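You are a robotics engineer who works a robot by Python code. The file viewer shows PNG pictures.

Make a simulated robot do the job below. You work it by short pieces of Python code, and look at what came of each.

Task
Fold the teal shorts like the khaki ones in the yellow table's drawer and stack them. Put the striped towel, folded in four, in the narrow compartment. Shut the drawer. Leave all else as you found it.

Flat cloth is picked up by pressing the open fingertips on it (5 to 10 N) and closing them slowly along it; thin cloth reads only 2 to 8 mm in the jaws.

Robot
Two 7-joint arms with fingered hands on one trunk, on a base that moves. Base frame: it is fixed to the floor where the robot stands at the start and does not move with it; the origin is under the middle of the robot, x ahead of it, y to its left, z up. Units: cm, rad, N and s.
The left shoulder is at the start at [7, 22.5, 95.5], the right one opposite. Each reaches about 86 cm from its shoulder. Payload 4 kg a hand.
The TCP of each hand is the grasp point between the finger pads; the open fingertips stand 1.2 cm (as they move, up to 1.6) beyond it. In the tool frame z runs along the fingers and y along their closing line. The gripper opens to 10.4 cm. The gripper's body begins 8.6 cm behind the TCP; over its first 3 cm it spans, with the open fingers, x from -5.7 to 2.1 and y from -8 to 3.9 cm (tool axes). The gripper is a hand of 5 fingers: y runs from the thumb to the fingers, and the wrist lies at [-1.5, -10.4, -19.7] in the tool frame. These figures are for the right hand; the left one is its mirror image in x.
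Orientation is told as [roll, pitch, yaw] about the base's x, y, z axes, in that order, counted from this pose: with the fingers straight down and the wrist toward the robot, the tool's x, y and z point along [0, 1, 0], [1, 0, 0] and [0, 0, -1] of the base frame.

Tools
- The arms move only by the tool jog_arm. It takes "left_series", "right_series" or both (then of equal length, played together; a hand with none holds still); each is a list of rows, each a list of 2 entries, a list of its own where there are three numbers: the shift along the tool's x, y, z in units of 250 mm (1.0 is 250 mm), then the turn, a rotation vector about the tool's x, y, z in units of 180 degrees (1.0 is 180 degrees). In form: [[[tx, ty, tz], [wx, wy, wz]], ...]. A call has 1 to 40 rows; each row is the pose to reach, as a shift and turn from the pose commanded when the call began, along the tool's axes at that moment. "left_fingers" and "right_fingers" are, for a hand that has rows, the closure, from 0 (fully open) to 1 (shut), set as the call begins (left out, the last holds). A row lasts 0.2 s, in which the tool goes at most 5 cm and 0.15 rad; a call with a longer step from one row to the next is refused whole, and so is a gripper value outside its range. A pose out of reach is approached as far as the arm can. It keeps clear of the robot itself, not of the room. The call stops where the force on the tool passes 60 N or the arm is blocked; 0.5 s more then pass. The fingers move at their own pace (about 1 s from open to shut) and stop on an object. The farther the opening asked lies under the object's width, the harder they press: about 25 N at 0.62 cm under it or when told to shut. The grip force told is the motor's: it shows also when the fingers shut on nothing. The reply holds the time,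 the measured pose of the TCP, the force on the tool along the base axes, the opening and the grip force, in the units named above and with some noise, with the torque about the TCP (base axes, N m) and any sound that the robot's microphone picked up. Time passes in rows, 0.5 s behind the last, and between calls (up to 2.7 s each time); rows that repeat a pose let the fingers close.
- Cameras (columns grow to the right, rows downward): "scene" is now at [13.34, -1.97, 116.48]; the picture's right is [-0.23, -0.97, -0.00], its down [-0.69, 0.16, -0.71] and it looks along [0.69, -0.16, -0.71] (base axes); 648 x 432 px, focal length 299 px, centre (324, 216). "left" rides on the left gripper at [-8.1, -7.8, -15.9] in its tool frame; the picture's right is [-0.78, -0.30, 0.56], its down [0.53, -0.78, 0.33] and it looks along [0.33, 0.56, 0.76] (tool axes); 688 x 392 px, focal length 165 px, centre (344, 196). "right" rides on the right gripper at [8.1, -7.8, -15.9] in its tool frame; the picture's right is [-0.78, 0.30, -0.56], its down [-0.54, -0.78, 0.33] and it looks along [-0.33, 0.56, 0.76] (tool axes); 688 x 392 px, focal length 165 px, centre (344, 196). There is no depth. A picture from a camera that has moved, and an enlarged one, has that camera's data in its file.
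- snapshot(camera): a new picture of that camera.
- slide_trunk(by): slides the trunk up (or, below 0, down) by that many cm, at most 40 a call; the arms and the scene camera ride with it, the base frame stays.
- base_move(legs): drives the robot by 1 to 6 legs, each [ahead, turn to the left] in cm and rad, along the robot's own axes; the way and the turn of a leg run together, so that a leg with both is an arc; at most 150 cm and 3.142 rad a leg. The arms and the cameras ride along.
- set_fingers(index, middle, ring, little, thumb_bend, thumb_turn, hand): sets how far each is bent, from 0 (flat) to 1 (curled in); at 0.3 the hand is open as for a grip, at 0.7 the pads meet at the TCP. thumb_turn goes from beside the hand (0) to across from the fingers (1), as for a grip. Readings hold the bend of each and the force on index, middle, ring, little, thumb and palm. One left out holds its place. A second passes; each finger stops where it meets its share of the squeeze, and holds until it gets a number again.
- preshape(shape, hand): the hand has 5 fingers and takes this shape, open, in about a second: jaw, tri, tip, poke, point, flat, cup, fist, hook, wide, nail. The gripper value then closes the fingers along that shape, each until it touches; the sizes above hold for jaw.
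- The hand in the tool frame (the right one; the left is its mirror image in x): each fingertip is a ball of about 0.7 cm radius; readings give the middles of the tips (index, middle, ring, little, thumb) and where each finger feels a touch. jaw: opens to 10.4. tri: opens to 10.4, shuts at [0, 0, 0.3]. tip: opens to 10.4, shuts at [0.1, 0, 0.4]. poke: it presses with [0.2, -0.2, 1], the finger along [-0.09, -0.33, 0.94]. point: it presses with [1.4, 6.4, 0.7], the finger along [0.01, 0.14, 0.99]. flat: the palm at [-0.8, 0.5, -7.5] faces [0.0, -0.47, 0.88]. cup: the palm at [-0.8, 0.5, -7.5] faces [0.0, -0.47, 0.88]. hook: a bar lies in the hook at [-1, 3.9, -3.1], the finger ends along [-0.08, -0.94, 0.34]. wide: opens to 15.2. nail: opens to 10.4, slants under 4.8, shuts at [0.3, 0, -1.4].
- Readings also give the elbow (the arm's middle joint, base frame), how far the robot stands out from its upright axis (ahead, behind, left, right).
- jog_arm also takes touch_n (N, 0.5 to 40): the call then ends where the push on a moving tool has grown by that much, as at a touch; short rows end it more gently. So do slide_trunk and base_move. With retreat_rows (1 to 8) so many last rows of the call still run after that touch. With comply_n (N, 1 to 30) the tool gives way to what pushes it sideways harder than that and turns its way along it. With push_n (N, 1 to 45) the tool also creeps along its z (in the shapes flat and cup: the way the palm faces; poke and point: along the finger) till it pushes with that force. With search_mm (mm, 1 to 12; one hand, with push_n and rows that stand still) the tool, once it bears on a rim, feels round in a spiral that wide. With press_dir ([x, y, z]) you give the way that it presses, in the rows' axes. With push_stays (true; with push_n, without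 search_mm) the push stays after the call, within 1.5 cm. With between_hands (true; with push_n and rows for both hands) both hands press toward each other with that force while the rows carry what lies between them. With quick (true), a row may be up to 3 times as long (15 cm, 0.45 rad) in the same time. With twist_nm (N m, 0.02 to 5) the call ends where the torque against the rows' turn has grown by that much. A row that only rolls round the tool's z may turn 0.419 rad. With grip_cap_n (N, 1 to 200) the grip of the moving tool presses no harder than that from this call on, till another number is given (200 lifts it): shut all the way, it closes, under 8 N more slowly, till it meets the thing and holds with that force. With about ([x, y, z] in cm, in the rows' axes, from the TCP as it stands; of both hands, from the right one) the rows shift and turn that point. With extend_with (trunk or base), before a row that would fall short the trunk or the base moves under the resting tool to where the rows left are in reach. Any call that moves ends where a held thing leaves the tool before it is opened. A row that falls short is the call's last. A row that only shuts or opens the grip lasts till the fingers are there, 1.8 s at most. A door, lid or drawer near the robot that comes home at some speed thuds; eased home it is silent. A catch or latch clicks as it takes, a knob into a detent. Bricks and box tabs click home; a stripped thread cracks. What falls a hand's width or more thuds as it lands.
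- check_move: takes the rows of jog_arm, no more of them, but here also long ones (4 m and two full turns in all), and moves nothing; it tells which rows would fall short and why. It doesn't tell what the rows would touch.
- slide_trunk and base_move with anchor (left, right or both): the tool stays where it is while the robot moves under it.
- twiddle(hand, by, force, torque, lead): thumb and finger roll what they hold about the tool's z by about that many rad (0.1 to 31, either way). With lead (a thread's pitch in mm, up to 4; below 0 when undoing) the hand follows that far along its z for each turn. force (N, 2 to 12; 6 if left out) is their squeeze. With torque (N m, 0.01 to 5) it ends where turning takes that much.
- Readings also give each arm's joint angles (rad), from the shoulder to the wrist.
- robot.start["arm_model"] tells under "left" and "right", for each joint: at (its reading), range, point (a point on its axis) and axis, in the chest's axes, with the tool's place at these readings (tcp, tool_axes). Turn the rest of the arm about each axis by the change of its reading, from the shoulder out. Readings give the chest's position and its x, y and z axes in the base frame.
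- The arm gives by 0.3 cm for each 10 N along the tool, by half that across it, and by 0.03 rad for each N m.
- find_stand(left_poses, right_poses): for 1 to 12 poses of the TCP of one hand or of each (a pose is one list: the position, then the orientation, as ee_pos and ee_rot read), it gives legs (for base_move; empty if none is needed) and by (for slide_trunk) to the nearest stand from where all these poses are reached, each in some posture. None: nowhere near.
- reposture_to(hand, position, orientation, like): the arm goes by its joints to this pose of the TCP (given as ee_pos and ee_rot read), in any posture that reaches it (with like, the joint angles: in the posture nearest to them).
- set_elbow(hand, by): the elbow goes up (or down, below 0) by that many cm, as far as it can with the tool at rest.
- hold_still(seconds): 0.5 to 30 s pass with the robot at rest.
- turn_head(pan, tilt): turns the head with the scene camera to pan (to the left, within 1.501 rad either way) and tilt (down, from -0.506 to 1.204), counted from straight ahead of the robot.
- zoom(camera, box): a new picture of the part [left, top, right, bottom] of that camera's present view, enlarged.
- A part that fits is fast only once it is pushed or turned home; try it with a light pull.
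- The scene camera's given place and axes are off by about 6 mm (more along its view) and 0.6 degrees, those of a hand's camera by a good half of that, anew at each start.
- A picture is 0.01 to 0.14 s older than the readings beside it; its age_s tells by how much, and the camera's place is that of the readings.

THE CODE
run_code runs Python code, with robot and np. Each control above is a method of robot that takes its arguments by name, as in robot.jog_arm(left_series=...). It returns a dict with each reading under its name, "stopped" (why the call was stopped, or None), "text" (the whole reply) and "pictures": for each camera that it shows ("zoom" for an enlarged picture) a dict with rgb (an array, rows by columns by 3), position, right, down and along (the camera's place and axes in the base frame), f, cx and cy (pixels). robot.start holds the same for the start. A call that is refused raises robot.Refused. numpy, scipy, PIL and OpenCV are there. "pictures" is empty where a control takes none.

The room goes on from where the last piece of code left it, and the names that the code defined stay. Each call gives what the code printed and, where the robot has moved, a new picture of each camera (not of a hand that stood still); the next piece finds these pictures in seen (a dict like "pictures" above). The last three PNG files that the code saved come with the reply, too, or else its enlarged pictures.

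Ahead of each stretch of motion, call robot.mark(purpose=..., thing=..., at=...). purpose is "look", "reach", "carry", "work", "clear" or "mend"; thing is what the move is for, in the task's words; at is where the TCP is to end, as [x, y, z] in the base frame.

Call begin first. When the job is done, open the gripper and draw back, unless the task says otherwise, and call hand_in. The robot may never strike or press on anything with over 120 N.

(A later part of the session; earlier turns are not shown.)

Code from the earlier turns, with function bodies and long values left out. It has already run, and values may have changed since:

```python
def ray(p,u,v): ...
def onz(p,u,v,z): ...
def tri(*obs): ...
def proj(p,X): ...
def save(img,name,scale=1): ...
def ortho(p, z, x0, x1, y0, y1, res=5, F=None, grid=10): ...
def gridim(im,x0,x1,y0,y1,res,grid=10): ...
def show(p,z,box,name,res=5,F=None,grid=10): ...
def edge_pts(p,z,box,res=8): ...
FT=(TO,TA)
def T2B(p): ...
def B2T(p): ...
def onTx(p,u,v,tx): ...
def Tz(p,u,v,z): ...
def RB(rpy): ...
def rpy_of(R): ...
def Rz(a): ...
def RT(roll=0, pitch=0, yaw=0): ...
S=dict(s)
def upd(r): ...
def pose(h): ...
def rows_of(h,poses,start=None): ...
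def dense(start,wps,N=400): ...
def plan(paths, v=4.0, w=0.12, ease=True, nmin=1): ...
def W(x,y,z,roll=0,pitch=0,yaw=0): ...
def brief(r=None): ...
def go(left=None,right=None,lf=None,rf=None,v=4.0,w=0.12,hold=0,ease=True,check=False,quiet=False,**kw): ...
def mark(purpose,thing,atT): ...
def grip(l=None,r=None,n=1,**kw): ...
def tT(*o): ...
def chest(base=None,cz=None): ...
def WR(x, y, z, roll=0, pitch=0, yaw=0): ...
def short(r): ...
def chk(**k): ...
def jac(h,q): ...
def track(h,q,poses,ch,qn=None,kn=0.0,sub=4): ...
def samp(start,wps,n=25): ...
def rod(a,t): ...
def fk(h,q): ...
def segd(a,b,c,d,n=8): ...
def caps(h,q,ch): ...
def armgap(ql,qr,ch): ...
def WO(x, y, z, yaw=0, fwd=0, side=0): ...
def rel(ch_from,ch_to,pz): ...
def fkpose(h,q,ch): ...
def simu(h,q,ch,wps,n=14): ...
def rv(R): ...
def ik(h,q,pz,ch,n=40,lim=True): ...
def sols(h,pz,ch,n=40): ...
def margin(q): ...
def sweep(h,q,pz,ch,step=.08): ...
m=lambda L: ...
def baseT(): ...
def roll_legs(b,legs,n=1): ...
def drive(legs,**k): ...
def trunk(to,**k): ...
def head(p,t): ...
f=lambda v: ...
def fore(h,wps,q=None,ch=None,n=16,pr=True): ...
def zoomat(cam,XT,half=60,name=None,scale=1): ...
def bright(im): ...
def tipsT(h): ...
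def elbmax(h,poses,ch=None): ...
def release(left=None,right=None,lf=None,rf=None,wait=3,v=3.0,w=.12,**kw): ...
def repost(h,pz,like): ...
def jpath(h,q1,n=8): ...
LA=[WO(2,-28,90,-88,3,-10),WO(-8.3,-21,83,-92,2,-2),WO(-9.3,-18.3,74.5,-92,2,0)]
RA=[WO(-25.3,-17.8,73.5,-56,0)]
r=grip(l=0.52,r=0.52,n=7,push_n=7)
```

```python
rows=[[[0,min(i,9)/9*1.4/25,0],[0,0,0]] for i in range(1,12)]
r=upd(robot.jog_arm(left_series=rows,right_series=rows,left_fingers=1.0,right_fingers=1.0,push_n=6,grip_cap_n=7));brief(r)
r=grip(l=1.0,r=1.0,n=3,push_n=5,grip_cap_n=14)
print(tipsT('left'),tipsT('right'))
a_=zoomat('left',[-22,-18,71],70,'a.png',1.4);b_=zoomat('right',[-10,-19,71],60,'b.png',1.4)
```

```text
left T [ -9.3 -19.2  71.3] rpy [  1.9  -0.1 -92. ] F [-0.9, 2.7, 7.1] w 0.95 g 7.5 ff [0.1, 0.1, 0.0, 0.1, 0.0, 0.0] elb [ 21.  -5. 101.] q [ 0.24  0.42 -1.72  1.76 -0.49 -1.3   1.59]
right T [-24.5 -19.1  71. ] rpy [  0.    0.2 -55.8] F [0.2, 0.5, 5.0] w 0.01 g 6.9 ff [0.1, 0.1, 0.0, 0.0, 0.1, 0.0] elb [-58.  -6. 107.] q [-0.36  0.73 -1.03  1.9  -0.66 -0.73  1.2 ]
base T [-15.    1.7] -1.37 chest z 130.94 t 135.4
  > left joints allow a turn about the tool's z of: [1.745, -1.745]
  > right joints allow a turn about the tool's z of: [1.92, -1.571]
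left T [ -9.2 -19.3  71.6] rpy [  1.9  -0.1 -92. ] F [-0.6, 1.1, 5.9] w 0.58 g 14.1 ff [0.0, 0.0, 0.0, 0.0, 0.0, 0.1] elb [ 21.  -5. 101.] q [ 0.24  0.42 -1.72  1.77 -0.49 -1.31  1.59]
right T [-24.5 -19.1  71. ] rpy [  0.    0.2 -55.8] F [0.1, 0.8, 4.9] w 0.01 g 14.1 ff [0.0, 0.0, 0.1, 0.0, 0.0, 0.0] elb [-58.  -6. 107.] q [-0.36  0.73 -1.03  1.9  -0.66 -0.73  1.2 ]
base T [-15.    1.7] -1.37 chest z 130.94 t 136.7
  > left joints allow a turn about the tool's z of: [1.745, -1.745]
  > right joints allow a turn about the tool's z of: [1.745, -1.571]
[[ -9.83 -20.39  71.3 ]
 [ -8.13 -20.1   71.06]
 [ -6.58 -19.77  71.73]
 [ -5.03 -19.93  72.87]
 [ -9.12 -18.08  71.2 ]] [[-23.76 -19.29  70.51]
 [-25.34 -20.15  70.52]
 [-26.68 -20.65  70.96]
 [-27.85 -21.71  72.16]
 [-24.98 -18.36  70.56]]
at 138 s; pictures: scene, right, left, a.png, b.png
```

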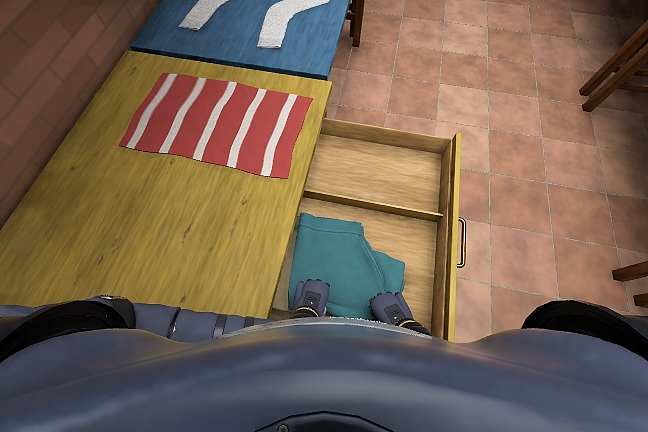

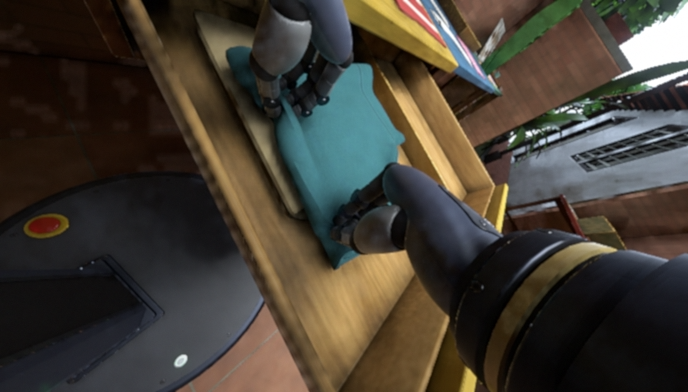

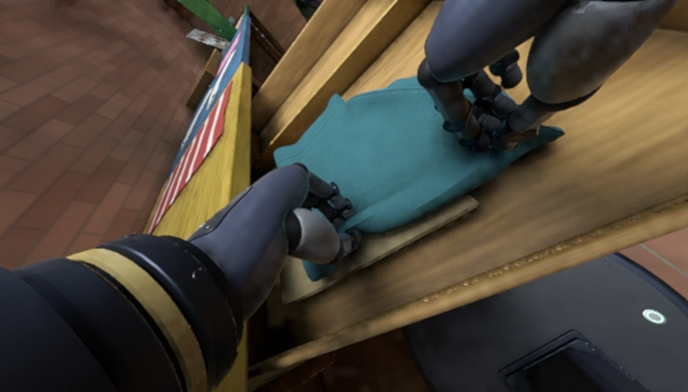

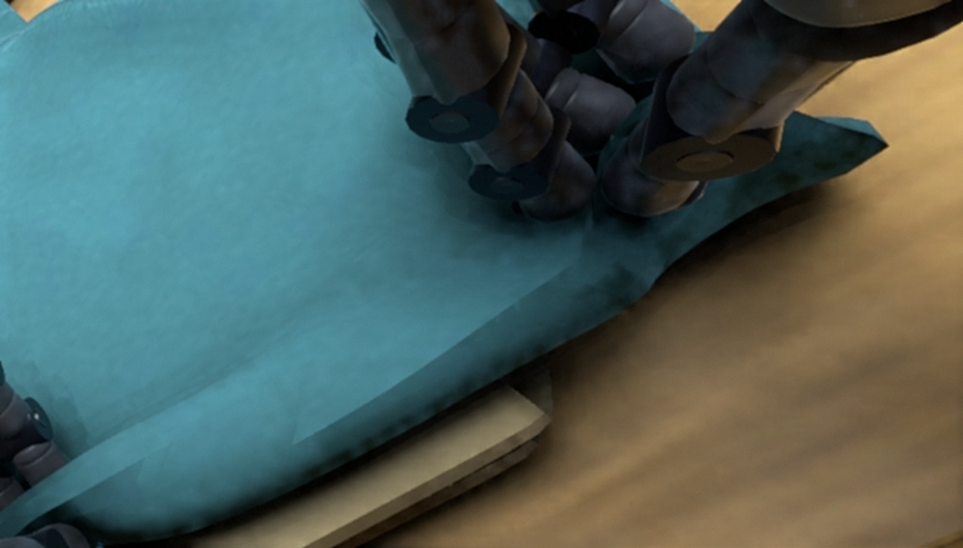

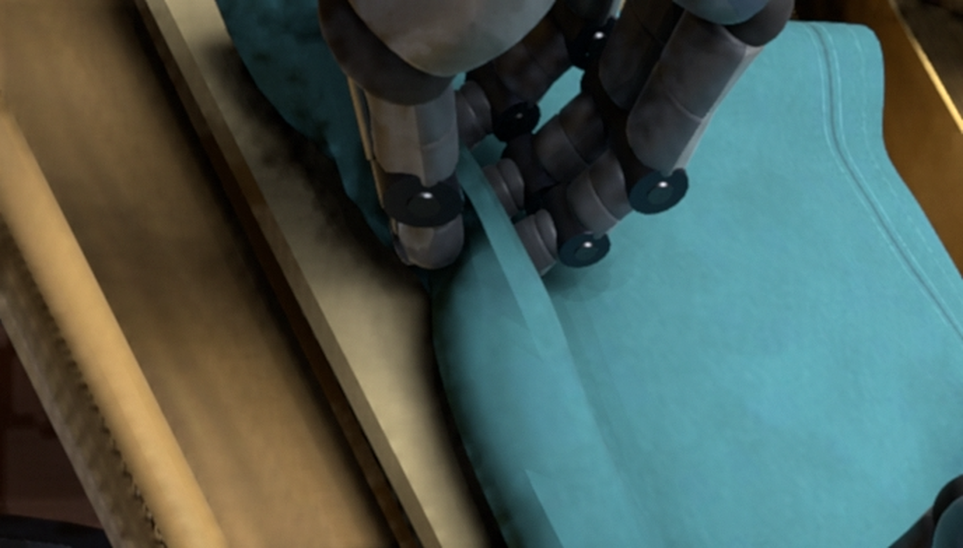

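```python
r=go(left=[WO(-9.2,-20.5,76.5,-92,2,0)],right=[WO(-24.3,-20.3,76.2,-56,0)],v=1.3)
a_=zoomat('left',[-22,-19,74],80,'a.png',1.4);b_=zoomat('right',[-16,-19,74],100,'b.png',1.4)
```

```text
left T [ -9.3 -20.6  76.3] rpy [  1.8   0.3 -92. ] F [-0.4, -1.2, 0.9] w 0.43 g 14.1 ff [0.1, 0.1, 0.0, 0.0, 0.0, 0.0] elb [ 23.  -6. 102.] q [ 0.28  0.46 -1.69  1.93 -0.42 -1.41  1.5 ]
right T [-24.4 -20.4  76. ] rpy [ -0.1   0.3 -56.2] F [1.1, 0.9, -0.5] w 0.01 g 13.5 ff [0.1, 0.0, 0.0, 0.0, 0.0, 0.0] elb [-60.  -7. 108.] q [-0.36  0.8  -1.02  2.09 -0.55 -0.85  1.11]
base T [-15.    1.7] -1.37 chest z 131.05 t 142.5
  > left joints allow a turn about the tool's z of: [1.745, -1.571]
  > right joints allow a turn about the tool's z of: [1.92, -1.571]
at 143 s; pictures: scene, right, left, a.png, b.png
```

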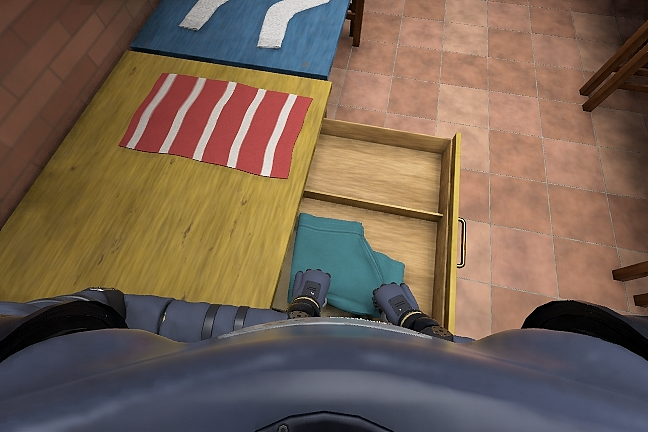

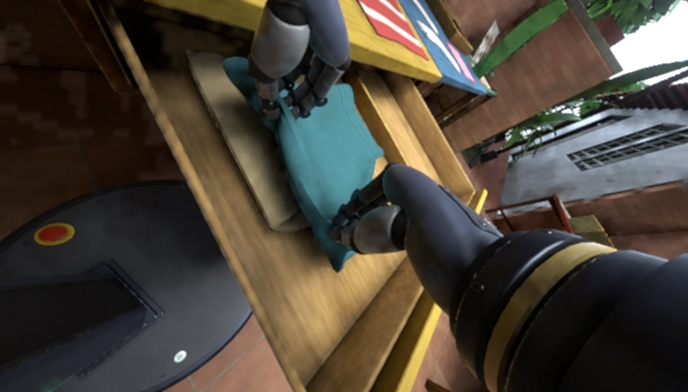

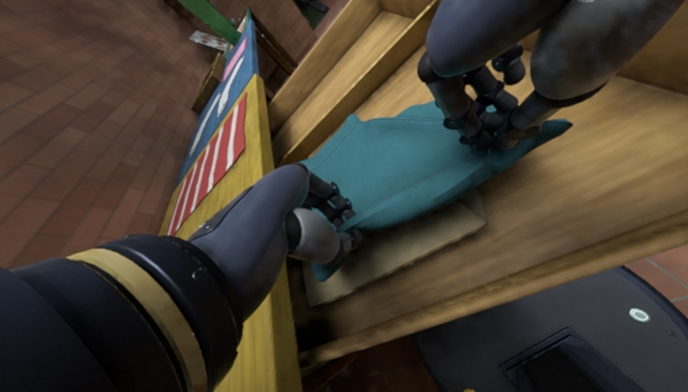

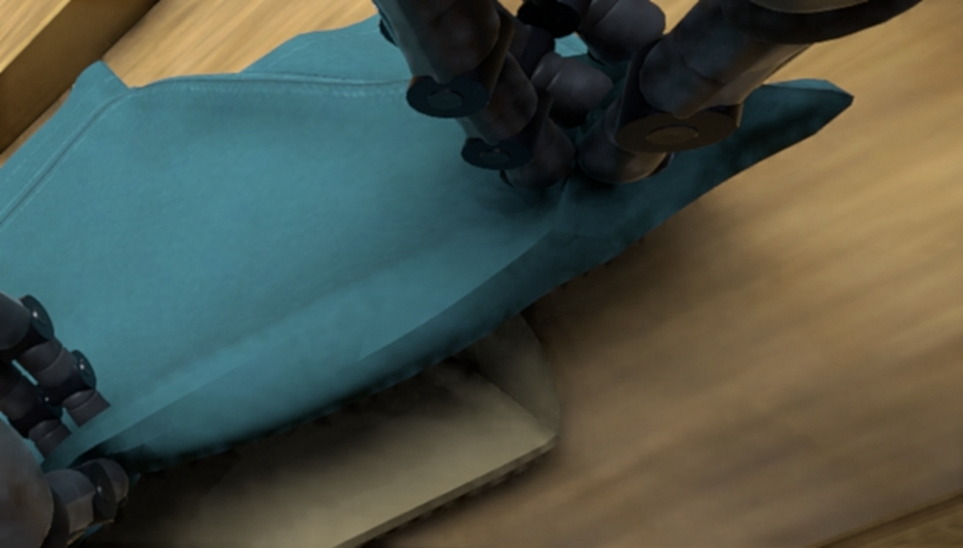

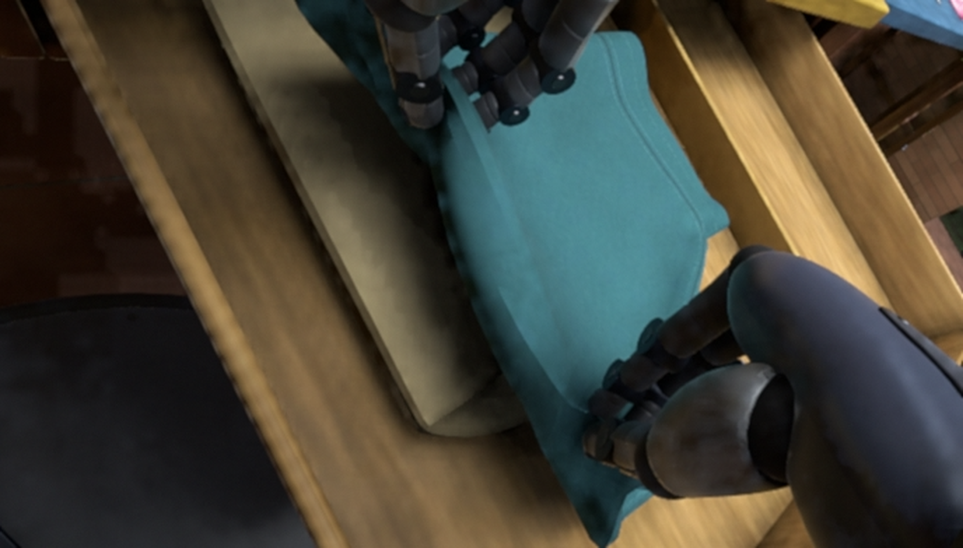

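```python
mark('mend','teal shorts',[-4,-19,73])
pts=[(-27,83),(-37,93),(-44,100)]
LC=[WO(-10,y,z,-92,2,-3) for y,z in pts];RC=[WO(-25.1,y+.2,z-.2,-56,0,-3) for y,z in pts]
C=fore('left',LC);D=fore('right',RC)
r=go(left=LC,right=RC,v=2.2,check=True)
if 'every row' in r['text']:
    r=go(left=LC,right=RC,v=2.2)
    zz=zoomat('scene',[-16,-44,90],70,'a.png',1.4)
```

```text
left err 0.0 marg 0.31 q end [ 0.79  0.23 -1.21  2.    0.22 -1.69  1.05] elb zmin 101.8 ymax -6.8
    [[22, -9, 102], [21, -12, 103], [21, -15, 104], [20, -18, 106], [19, -22, 108], [19, -23, 109]]
right err 0.0 marg 0.1 q end [ 0.4   1.01 -0.74  2.36  0.57 -1.23  0.69] elb zmin 108.5 ymax -8.0
    [[-61, -10, 109], [-62, -13, 111], [-62, -16, 112], [-62, -20, 113], [-61, -23, 114], [-61, -24, 114]]
17 rows: every row is in reach
left fingertips at the last pose, as now bent (base frame): [[50.3, -35.8, 99.7], [51.9, -35.1, 99.5], [53.4, -34.4, 100.1], [54.9, -34.2, 101.4], [50.6, -33.5, 99.7]]
right fingertips at the last pose, as now bent (base frame): [[36.8, -37.4, 99.5], [35.4, -38.5, 99.6], [34.1, -39.2, 100.1], [33.2, -40.4, 101.3], [35.3, -36.7, 99.5]]
left T [-10.1 -44.1 100. ] rpy [  2.7  -3.  -92.1] F [0.0, 0.4, -2.5] w 0.43 g 14.0 ff [0.0, 0.0, 0.0, 0.0, 0.0, 0.0] elb [ 18. -23. 108.] q [ 0.79  0.22 -1.21  2.    0.21 -1.7   1.05]
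right T [-25.1 -43.7 100. ] rpy [ -1.7  -2.8 -55.9] F [0.3, 0.3, -0.8] w 0.01 g 13.8 ff [0.0, 0.0, 0.0, 0.1, 0.0, 0.0] elb [-61. -24. 115.] q [ 0.4   1.02 -0.73  2.37  0.57 -1.23  0.7 ]
base T [-15.    1.7] -1.37 chest z 131.01 t 146.4
  > left joints allow a turn about the tool's z of: [4.189, -0.524]
  > right joints allow a turn about the tool's z of: [0.873, -4.014]
at 147 s; pictures: scene, right, left, a.png
```

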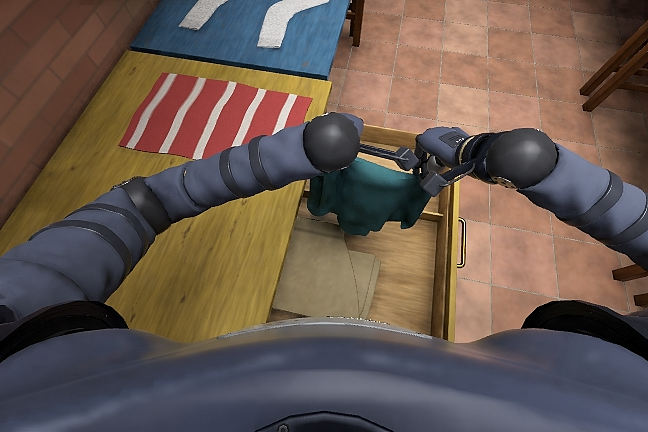

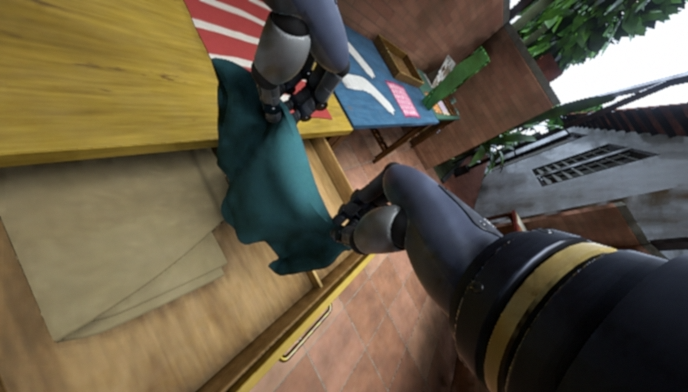

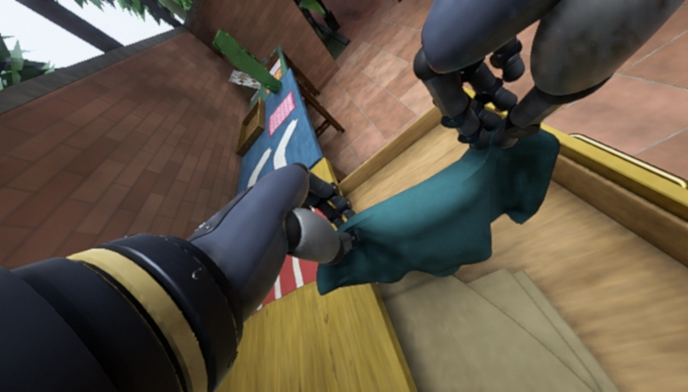

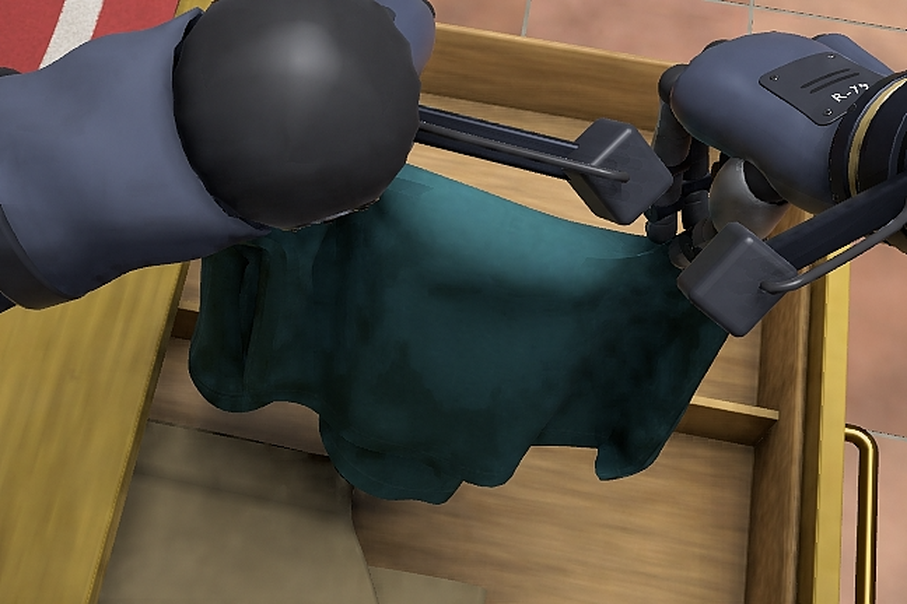

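```python
a_=zoomat('left',[-17,-44,88],100,'a.png',1.5);b_=zoomat('right',[-13,-44,88],125,'b.png',1.5)
zz=zoomat('scene',[-16,-43,86],50,'c.png',1.5)
```

```text
at 151 s; pictures: a.png, b.png, c.png
```

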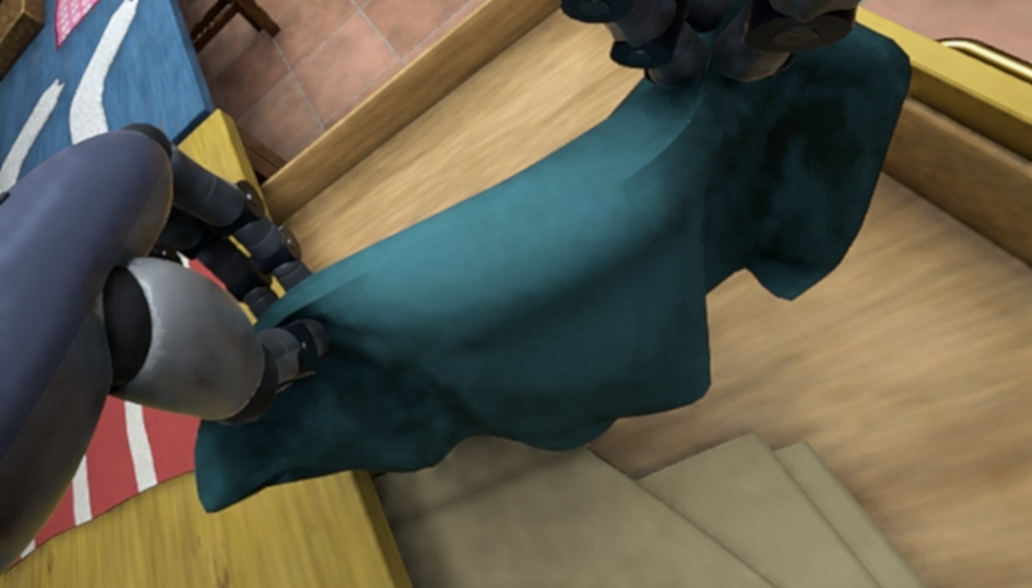

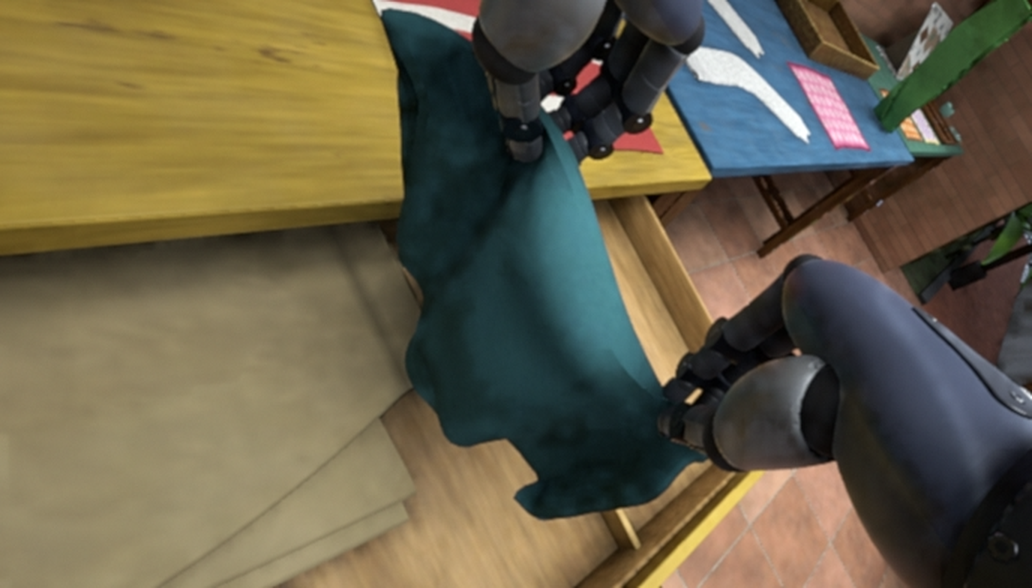

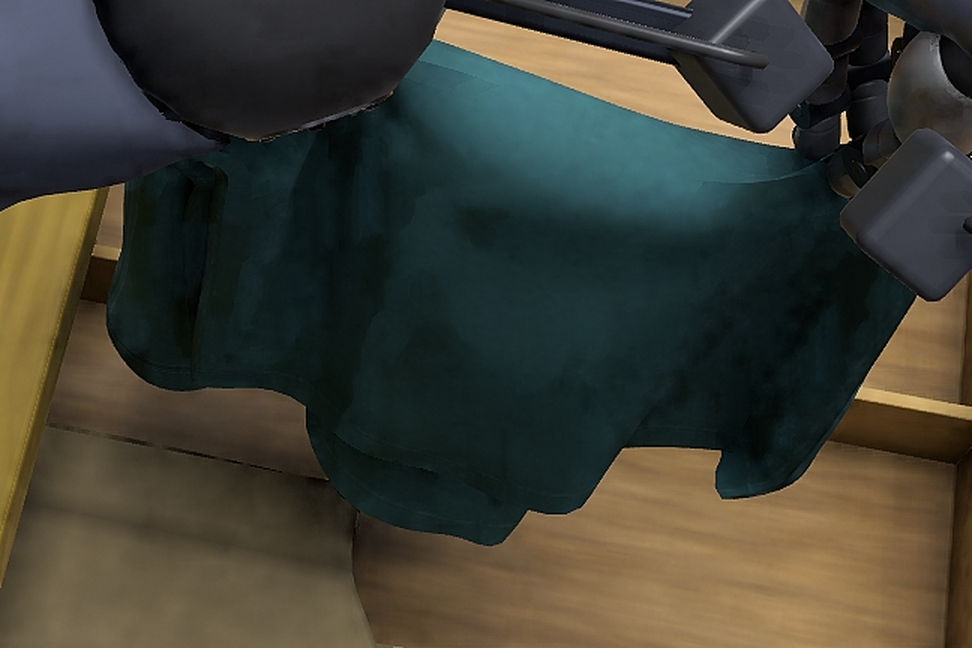

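```python
def pair(pts):
    L=[WO(x,y,z,-92,ln,sd) for x,y,z,ln,sd,dy in pts]
    R=[WO(x-15.1,y+.2+dy,z-.1,-56,ln*0.75-1,sd) for x,y,z,ln,sd,dy in pts]
    return L,R
L1,R1=pair([(-10,-56,100,2,-8,0),(-10,-65,97.5,2,-10,0),(-10,-63,91,2,-10,0),(-10,-58,85.5,4,-8,0),(-9.8,-51,79,8,-5,0),(-9.3,-45,74.6,13,-2,0.8)])
L2,R2=pair([(-7.2,-39,73.2,18,0,1.8),(-5.2,-32,72.9,20,0,1.2),(-4.9,-25,72.8,20,0,0.3),(-4.9,-18.9,72.7,20,0,0)])
C=fore('left',L1+L2,n=30);D=fore('right',R1+R2,n=30);print([round(float(armgap(x[0],y[0],chest())),1) for x,y in zip(C,D)][::3],armgap(S['left_joint angles'],S['right_joint angles'],chest()))
r=go(left=L1+L2,right=R1+R2,v=3,check=True)
if 'every row' in r['text']:
    r=go(left=L1,right=R1,v=2.4)
    zz=zoomat('scene',[-14,-52,72],80,'a.png',1.5)
```

```text
left err 0.0 marg 0.37 q end [ 0.18  0.39 -1.66  1.76 -0.54 -1.57  1.34] elb zmin 100.2 ymax -3.8
    [[14, -27, 113], [12, -25, 109], [13, -19, 104], [17, -12, 101], [20, -4, 100], [20, -4, 100]]
right err 0.0 marg 0.22 q end [-0.71  0.42 -0.52  1.87 -0.27 -0.27  0.55] elb zmin 103.6 ymax 5.6
    [[-56, -30, 113], [-54, -27, 109], [-55, -20, 106], [-55, -9, 104], [-52, 6, 107], [-52, 6, 107]]
[-0.6, -0.4, -0.4, -0.5, -0.6, -0.7, -0.4, 0.3, 0.3, 0.2] -0.625584056844402
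29 rows: every row is in reach
left fingertips at the last pose, as now bent (base frame): [[50.4, -10.0, 72.2], [52.0, -9.3, 72.5], [53.2, -8.7, 73.6], [54.2, -8.7, 75.2], [50.6, -7.7, 72.4]]
right fingertips at the last pose, as now bent (base frame): [[36.9, -11.8, 72.3], [35.6, -12.9, 72.0], [34.2, -13.7, 72.1], [33.0, -14.9, 73.0], [35.6, -11.0, 72.1]]
left T [ -9.4 -44.8  74.6] rpy [ 12.9  -1.5 -92. ] F [0.0, -1.0, 0.2] w 0.43 g 14.1 ff [0.1, 0.1, 0.0, 0.0, 0.0, 0.0] elb [ 13. -17. 103.] q [ 0.54  0.1  -1.4   1.29 -0.16 -1.19  1.14]
right T [-24.4 -44.1  74.5] rpy [  6.   -6.6 -56.1] F [-0.3, -1.6, 0.2] w 0.01 g 14.0 ff [0.1, 0.0, 0.0, 0.0, 0.0, 0.1] elb [-55. -16. 105.] q [ 0.04  0.71 -0.76  1.66  0.31 -0.46  0.49]
base T [-15.    1.7] -1.37 chest z 131.09 t 157.3
  > left joints allow a turn about the tool's z of: [2.094, -0.524]
  > right joints allow a turn about the tool's z of: [1.396, -0.349]
at 157 s; pictures: scene, right, left, a.png
```

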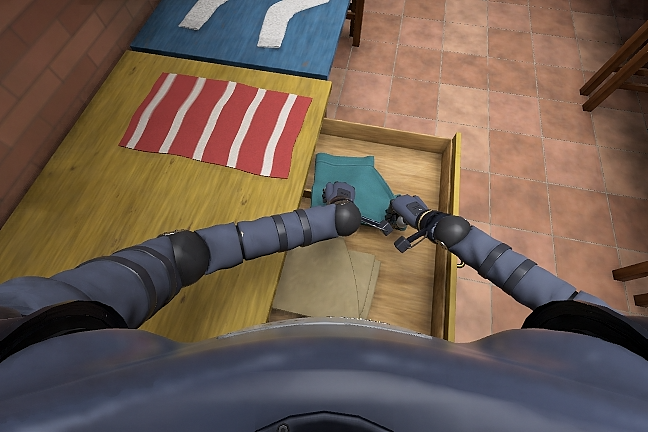

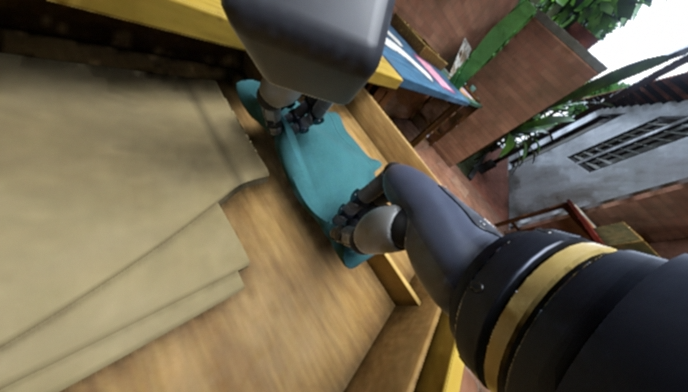

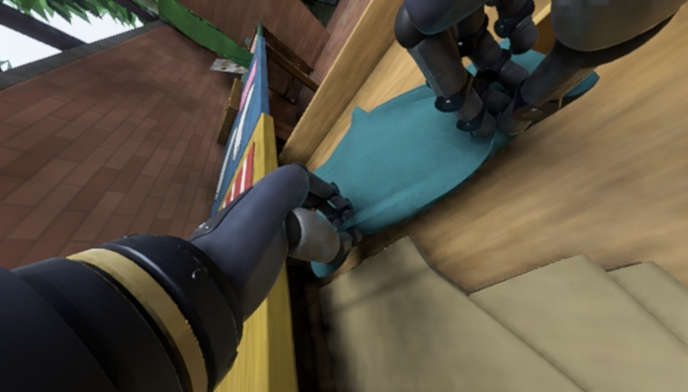

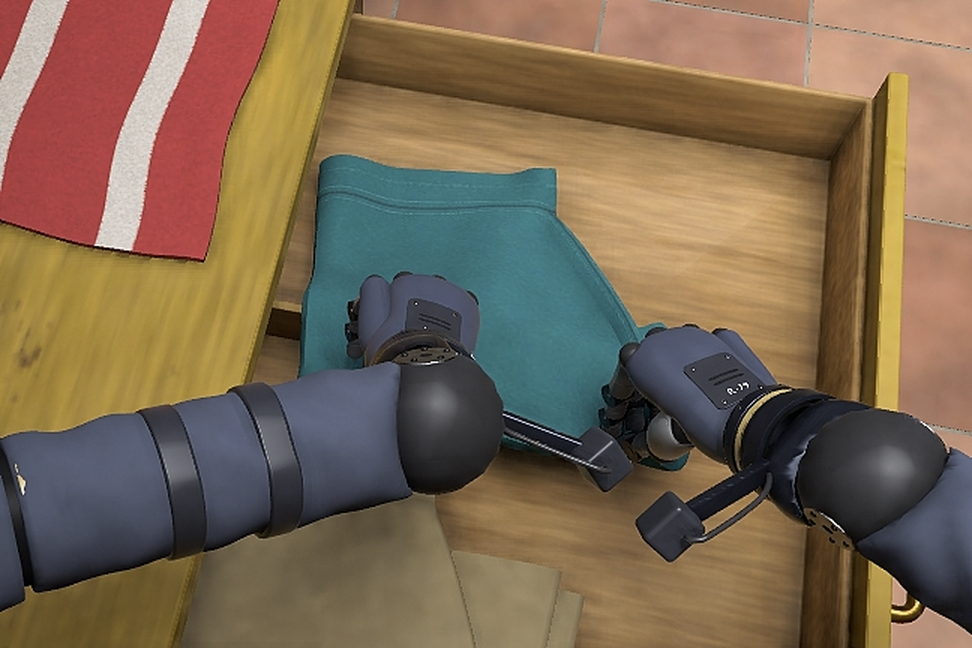

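```python
r=go(left=L2,right=R2,v=1.4)
zz=zoomat('scene',[-14,-30,71],80,'a.png',1.5)
zz['rgb']=bright(zz['rgb']);show(zz,71.5,(-40,8,-54,-8),'o1.png',res=16,F=FT,grid=5)
```

```text
left T [ -4.9 -18.8  72.6] rpy [ 19.7   0.7 -91.9] F [-0.3, -2.0, -0.2] w 0.4 g 13.7 ff [0.0, 0.0, 0.0, 0.0, 0.0, 0.0] elb [ 20.  -4. 100.] q [ 0.18  0.39 -1.66  1.76 -0.54 -1.57  1.35]
right T [-20.  -18.6  72.7] rpy [ 11.9  -7.9 -56.8] F [0.4, -0.4, -0.3] w 0.01 g 14.0 ff [0.0, 0.1, 0.0, 0.0, 0.0, 0.0] elb [-52.   6. 107.] q [-0.71  0.42 -0.52  1.87 -0.28 -0.27  0.55]
base T [-15.    1.7] -1.37 chest z 131.12 t 162.0
  > left joints allow a turn about the tool's z of: [3.665, -1.396]
  > right joints allow a turn about the tool's z of: [0.524, -5.061]
at 162 s; pictures: scene, right, left, a.png, o1.png
```

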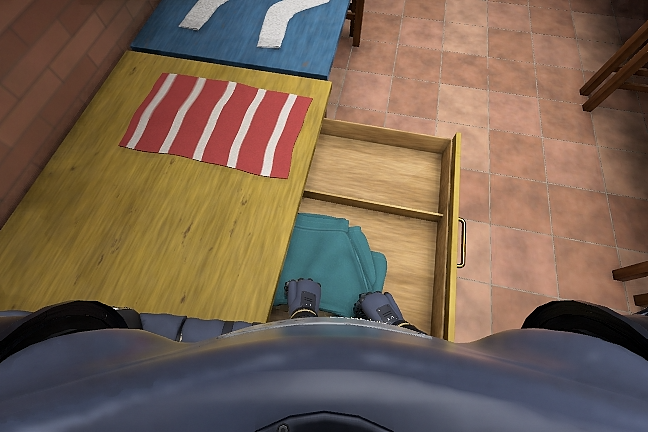

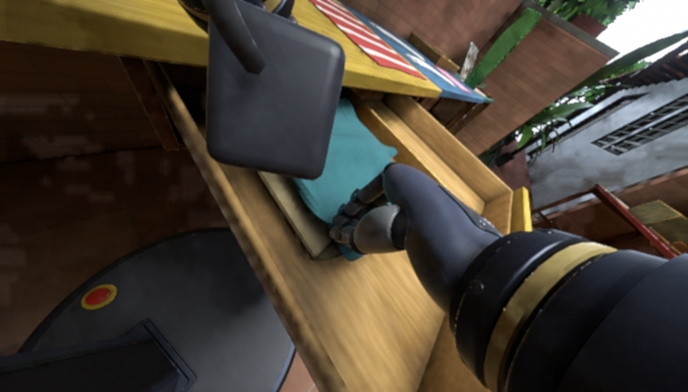

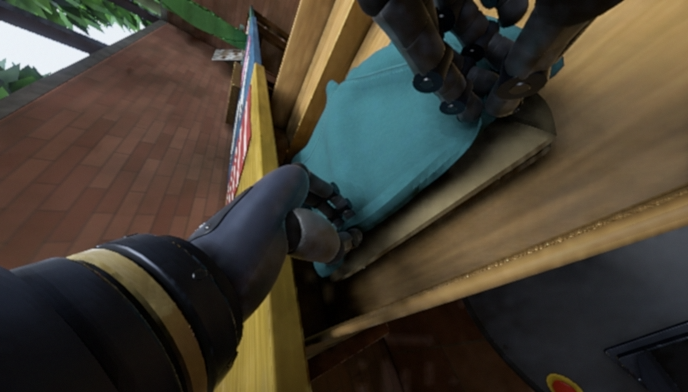

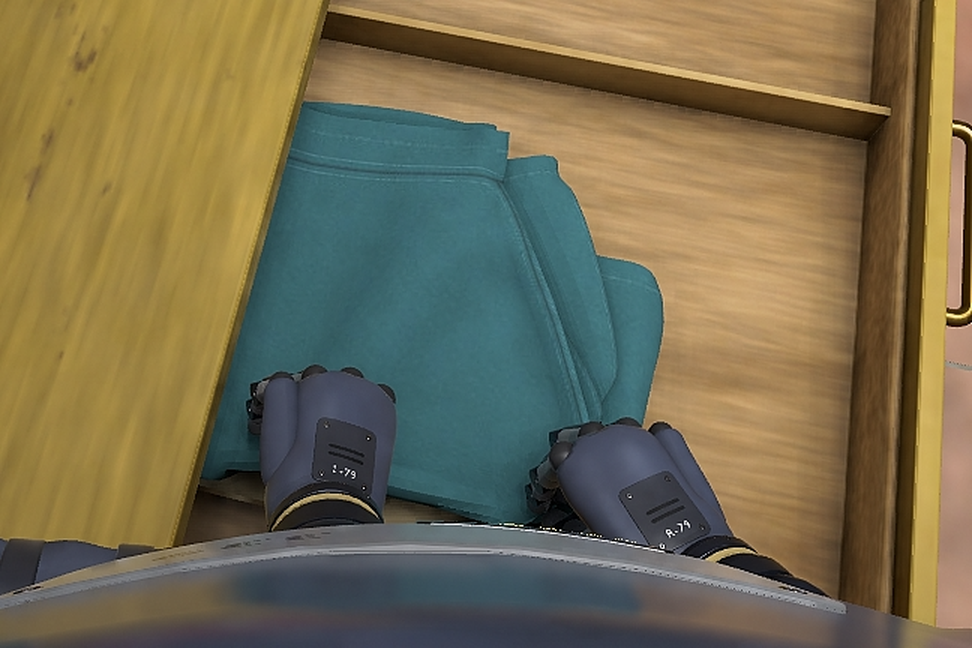

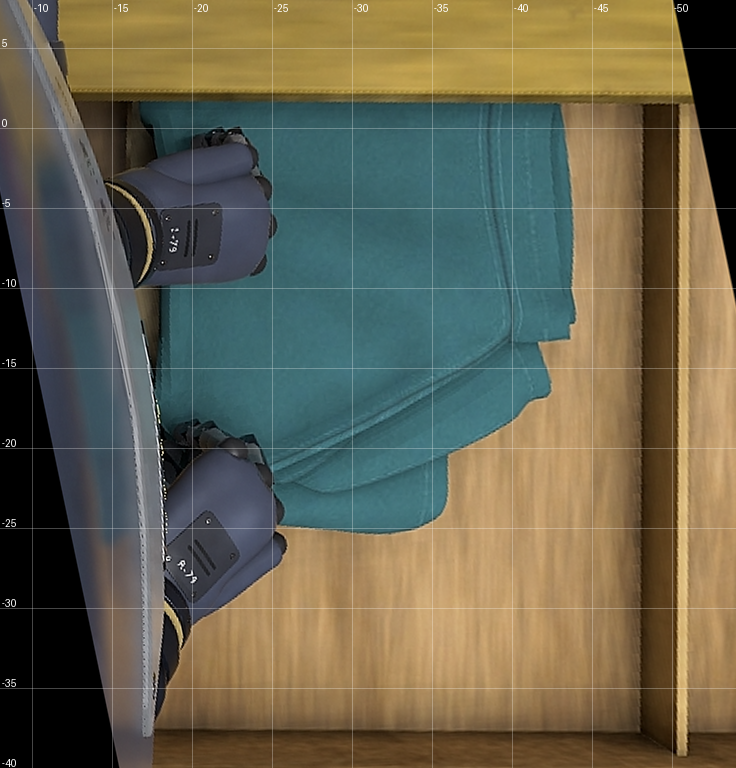

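```python
L3,R3=pair([(-4.9,-17.3,72.5,20,0,0)])
r=go(left=L3,right=R3,v=0.8,ease=False,quiet=True)
LL=[WO(-6.2,-17.6,76,-92,18,0),WO(-8,-21,83,-92,12,-3),WO(0,-28,91,-90,6,-10),WO(15,-33,94,-82,4,-15)]
RR=[WO(-21.5,-17.6,76,-56,12,0),WO(-26,-20,80,-52,8,0),WO(-30,-26,81,-45,5,0)]
C=fore('left',LL);D=fore('right',RR);print([round(float(armgap(x[0],y[0],chest())),1) for x,y in zip(C,D)])
r=go(left=LL,right=RR,check=True)
if 'every row' in r['text']:
    mark('clear','teal shorts',[-30,-26,81])
    r=release(left=LL,right=RR,lf=0.68,rf=0.68,grip_cap_n=200,v=3.0)
    zz=zoomat('scene',[-12,-30,71],70,'a.png',1.5)
    zz['rgb']=bright(zz['rgb']);show(zz,71.0,(-34,8,-50,-10),'o1.png',res=20,F=FT,grid=2)
    b_=zoomat('right',[-12,-30,71],110,'b.png',1.5)
```

```text
left err 0.0 marg 0.09 q end [ 0.42  1.18 -1.25  2.39 -0.22 -1.15  1.48] elb zmin 100.2 ymax -1.0
    [[20, -4, 100], [22, -6, 101], [28, -6, 105], [33, -5, 110], [38, -2, 116], [39, -1, 118]]
right err 0.0 marg 0.3 q end [-0.62  0.97 -0.48  2.19  0.06 -0.47  0.52] elb zmin 107.9 ymax 7.2
    [[-53, 7, 109], [-56, 6, 110], [-59, 4, 112], [-61, 0, 113], [-63, -4, 114], [-64, -6, 114]]
[-0.9, -1.2, -0.6, 0.8, 2.3, 4.4, 7.0, 10.0, 13.0, 15.6, 18.1, 20.7, 23.5, 26.3, 29.2, 32.2]
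13 rows: every row is in reach
left fingertips at the last pose, as now bent (base frame): [[73.0, -20.0, 94.0], [74.5, -19.2, 93.6], [75.7, -18.1, 94.1], [77.0, -17.4, 95.4], [72.7, -17.9, 93.4]]
right fingertips at the last pose, as now bent (base frame): [[28.5, -20.9, 80.5], [27.4, -22.2, 80.5], [26.2, -23.2, 80.8], [25.4, -24.6, 81.9], [27.1, -20.4, 80.5]]
left T [ 14.9 -32.8  94. ] rpy [  1.7 -15.5 -81.7] F [0.1, -0.8, -0.3] w 3.43 g 0.0 ff [0.1, 0.0, 0.1, 0.1, 0.1, 0.0] elb [ 39.  -1. 118.] q [ 0.42  1.18 -1.27  2.39 -0.22 -1.15  1.49]
right T [-30.  -26.   80.9] rpy [  3.8  -3.  -45.4] F [0.5, 0.4, 1.0] w 3.44 g 0.1 ff [0.0, 0.0, 0.1, 0.0, 0.0, 0.0] elb [-64.  -6. 114.] q [-0.61  0.96 -0.49  2.19  0.08 -0.48  0.5 ]
base T [-15.    1.7] -1.37 chest z 131.22 t 167.7
  > left joints allow a turn about the tool's z of: [0.873, -1.047]
  > right joints allow a turn about the tool's z of: [1.396, -0.698]
at 168 s; pictures: scene, right, left, a.png, o1.png, b.png
```

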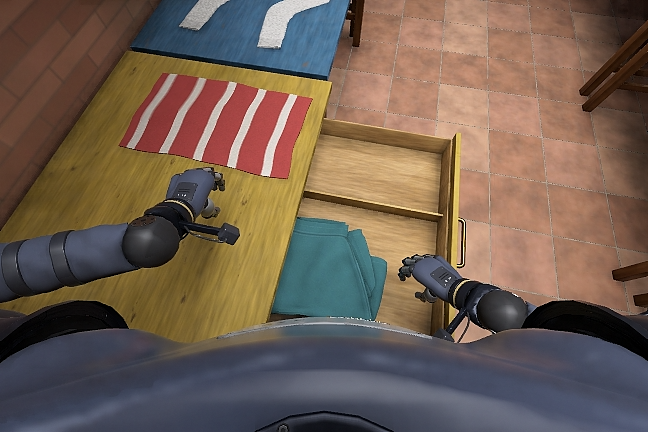

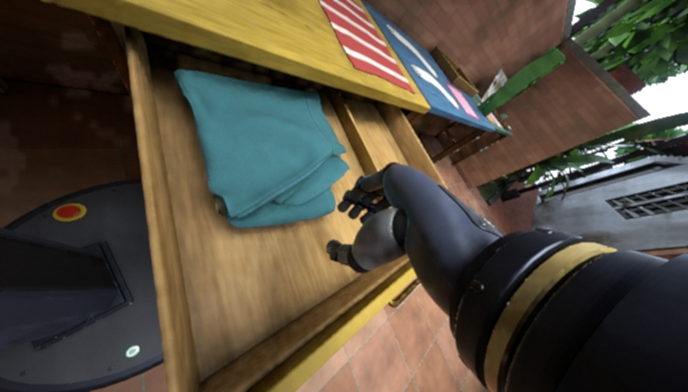

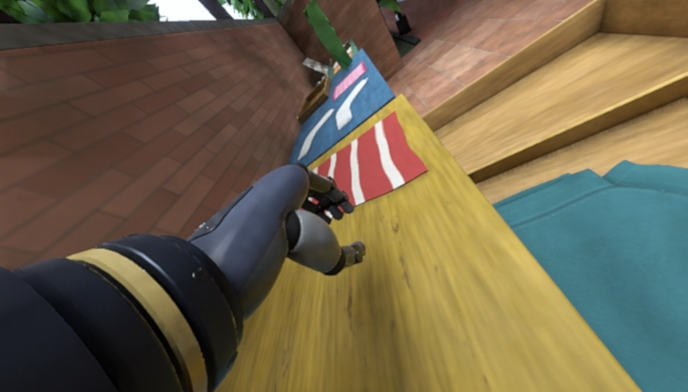

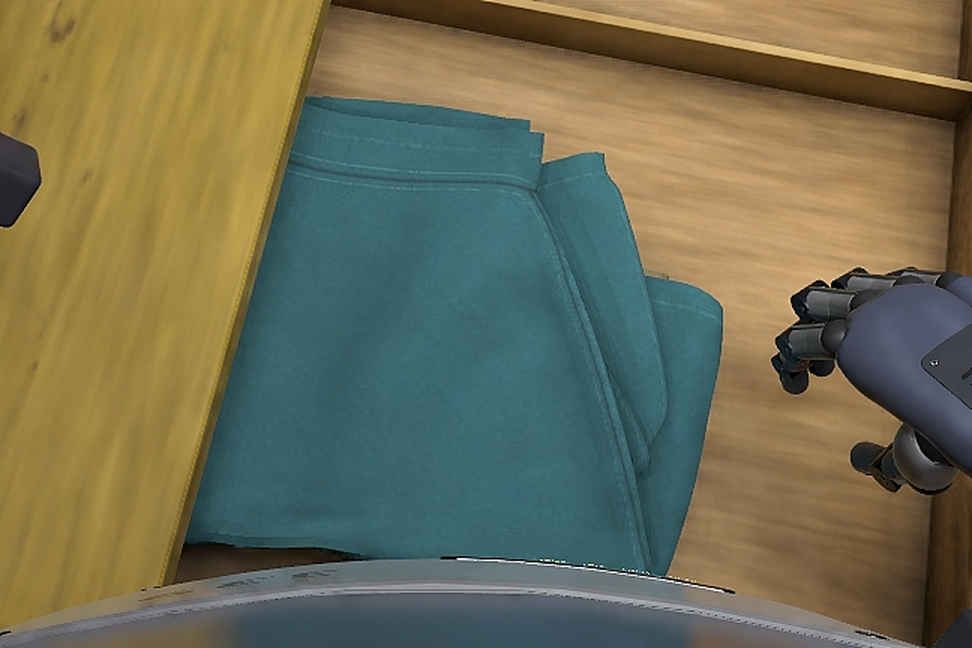

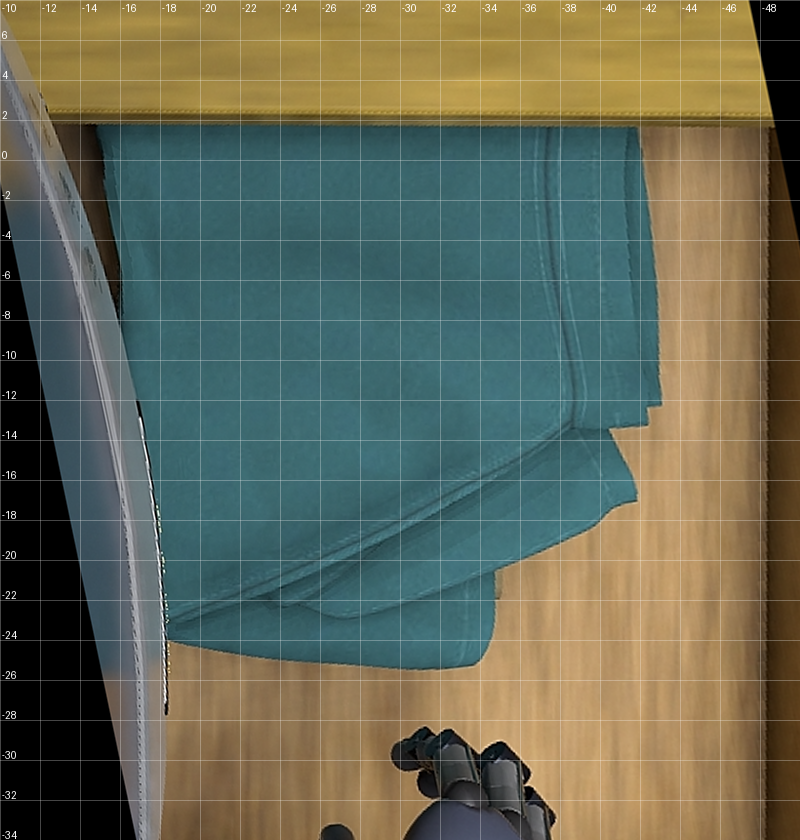

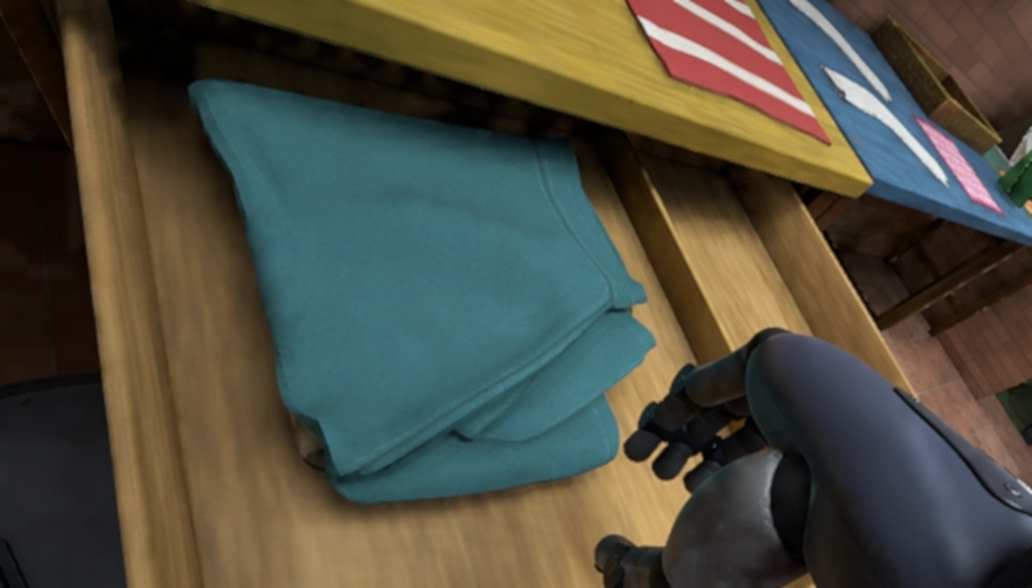

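```python
mark('mend','teal shorts',[-16.6,-40.2,71])
RA=[WO(-23,-35,79,-66,2),WO(-16.6,-40.2,74.2,-80,0)]
fore('right',RA+[WO(-16.6,-40.2,71,-80),WO(-24,-34,73,-100)])
r=go(right=RA,v=3)
print(tipsT('right'))
b_=zoomat('right',[-17,-40,71],55,'a.png',1.4)
b_['rgb']=bright(b_['rgb']);show(b_,70.8,(-28,-6,-48,-28),'o1.png',res=32,F=FT,grid=2)
```

```text
right err 0.0 marg 0.33 q end [-0.42  0.11 -0.38  1.81 -0.61 -0.97  1.  ] elb zmin 98.5 ymax 1.1
    [[-58, -5, 107], [-51, -6, 102], [-42, -8, 99], [-39, -7, 98], [-40, -2, 99], [-41, 1, 100]]
left T [ 15.  -32.8  94. ] rpy [  1.8 -15.5 -81.7] F [0.1, 0.1, -0.7] w 3.43 g 0.1 ff [0.0, 0.0, 0.0, 0.1, 0.0, 0.0] elb [ 39.  -1. 118.] q [ 0.42  1.18 -1.26  2.39 -0.22 -1.15  1.48]
right T [-16.5 -40.1  74.2] rpy [ -0.2   0.  -79.5] F [-0.2, 0.3, 0.8] w 3.44 g 0.0 ff [0.1, 0.0, 0.0, 0.0, 0.1, 0.0] elb [-42.  -9.  99.] q [-0.13  0.21 -0.59  1.7  -0.34 -0.98  0.78]
base T [-15.    1.7] -1.37 chest z 131.1 t 170.1
  > right joints allow a turn about the tool's z of: [0.698, -4.189]
[[-15.57 -42.37  73.75]
 [-17.21 -42.63  73.85]
 [-18.79 -42.9   74.22]
 [-20.24 -43.37  75.45]
 [-17.   -37.7   73.93]]
at 170 s; pictures: scene, right, a.png, o1.png
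```

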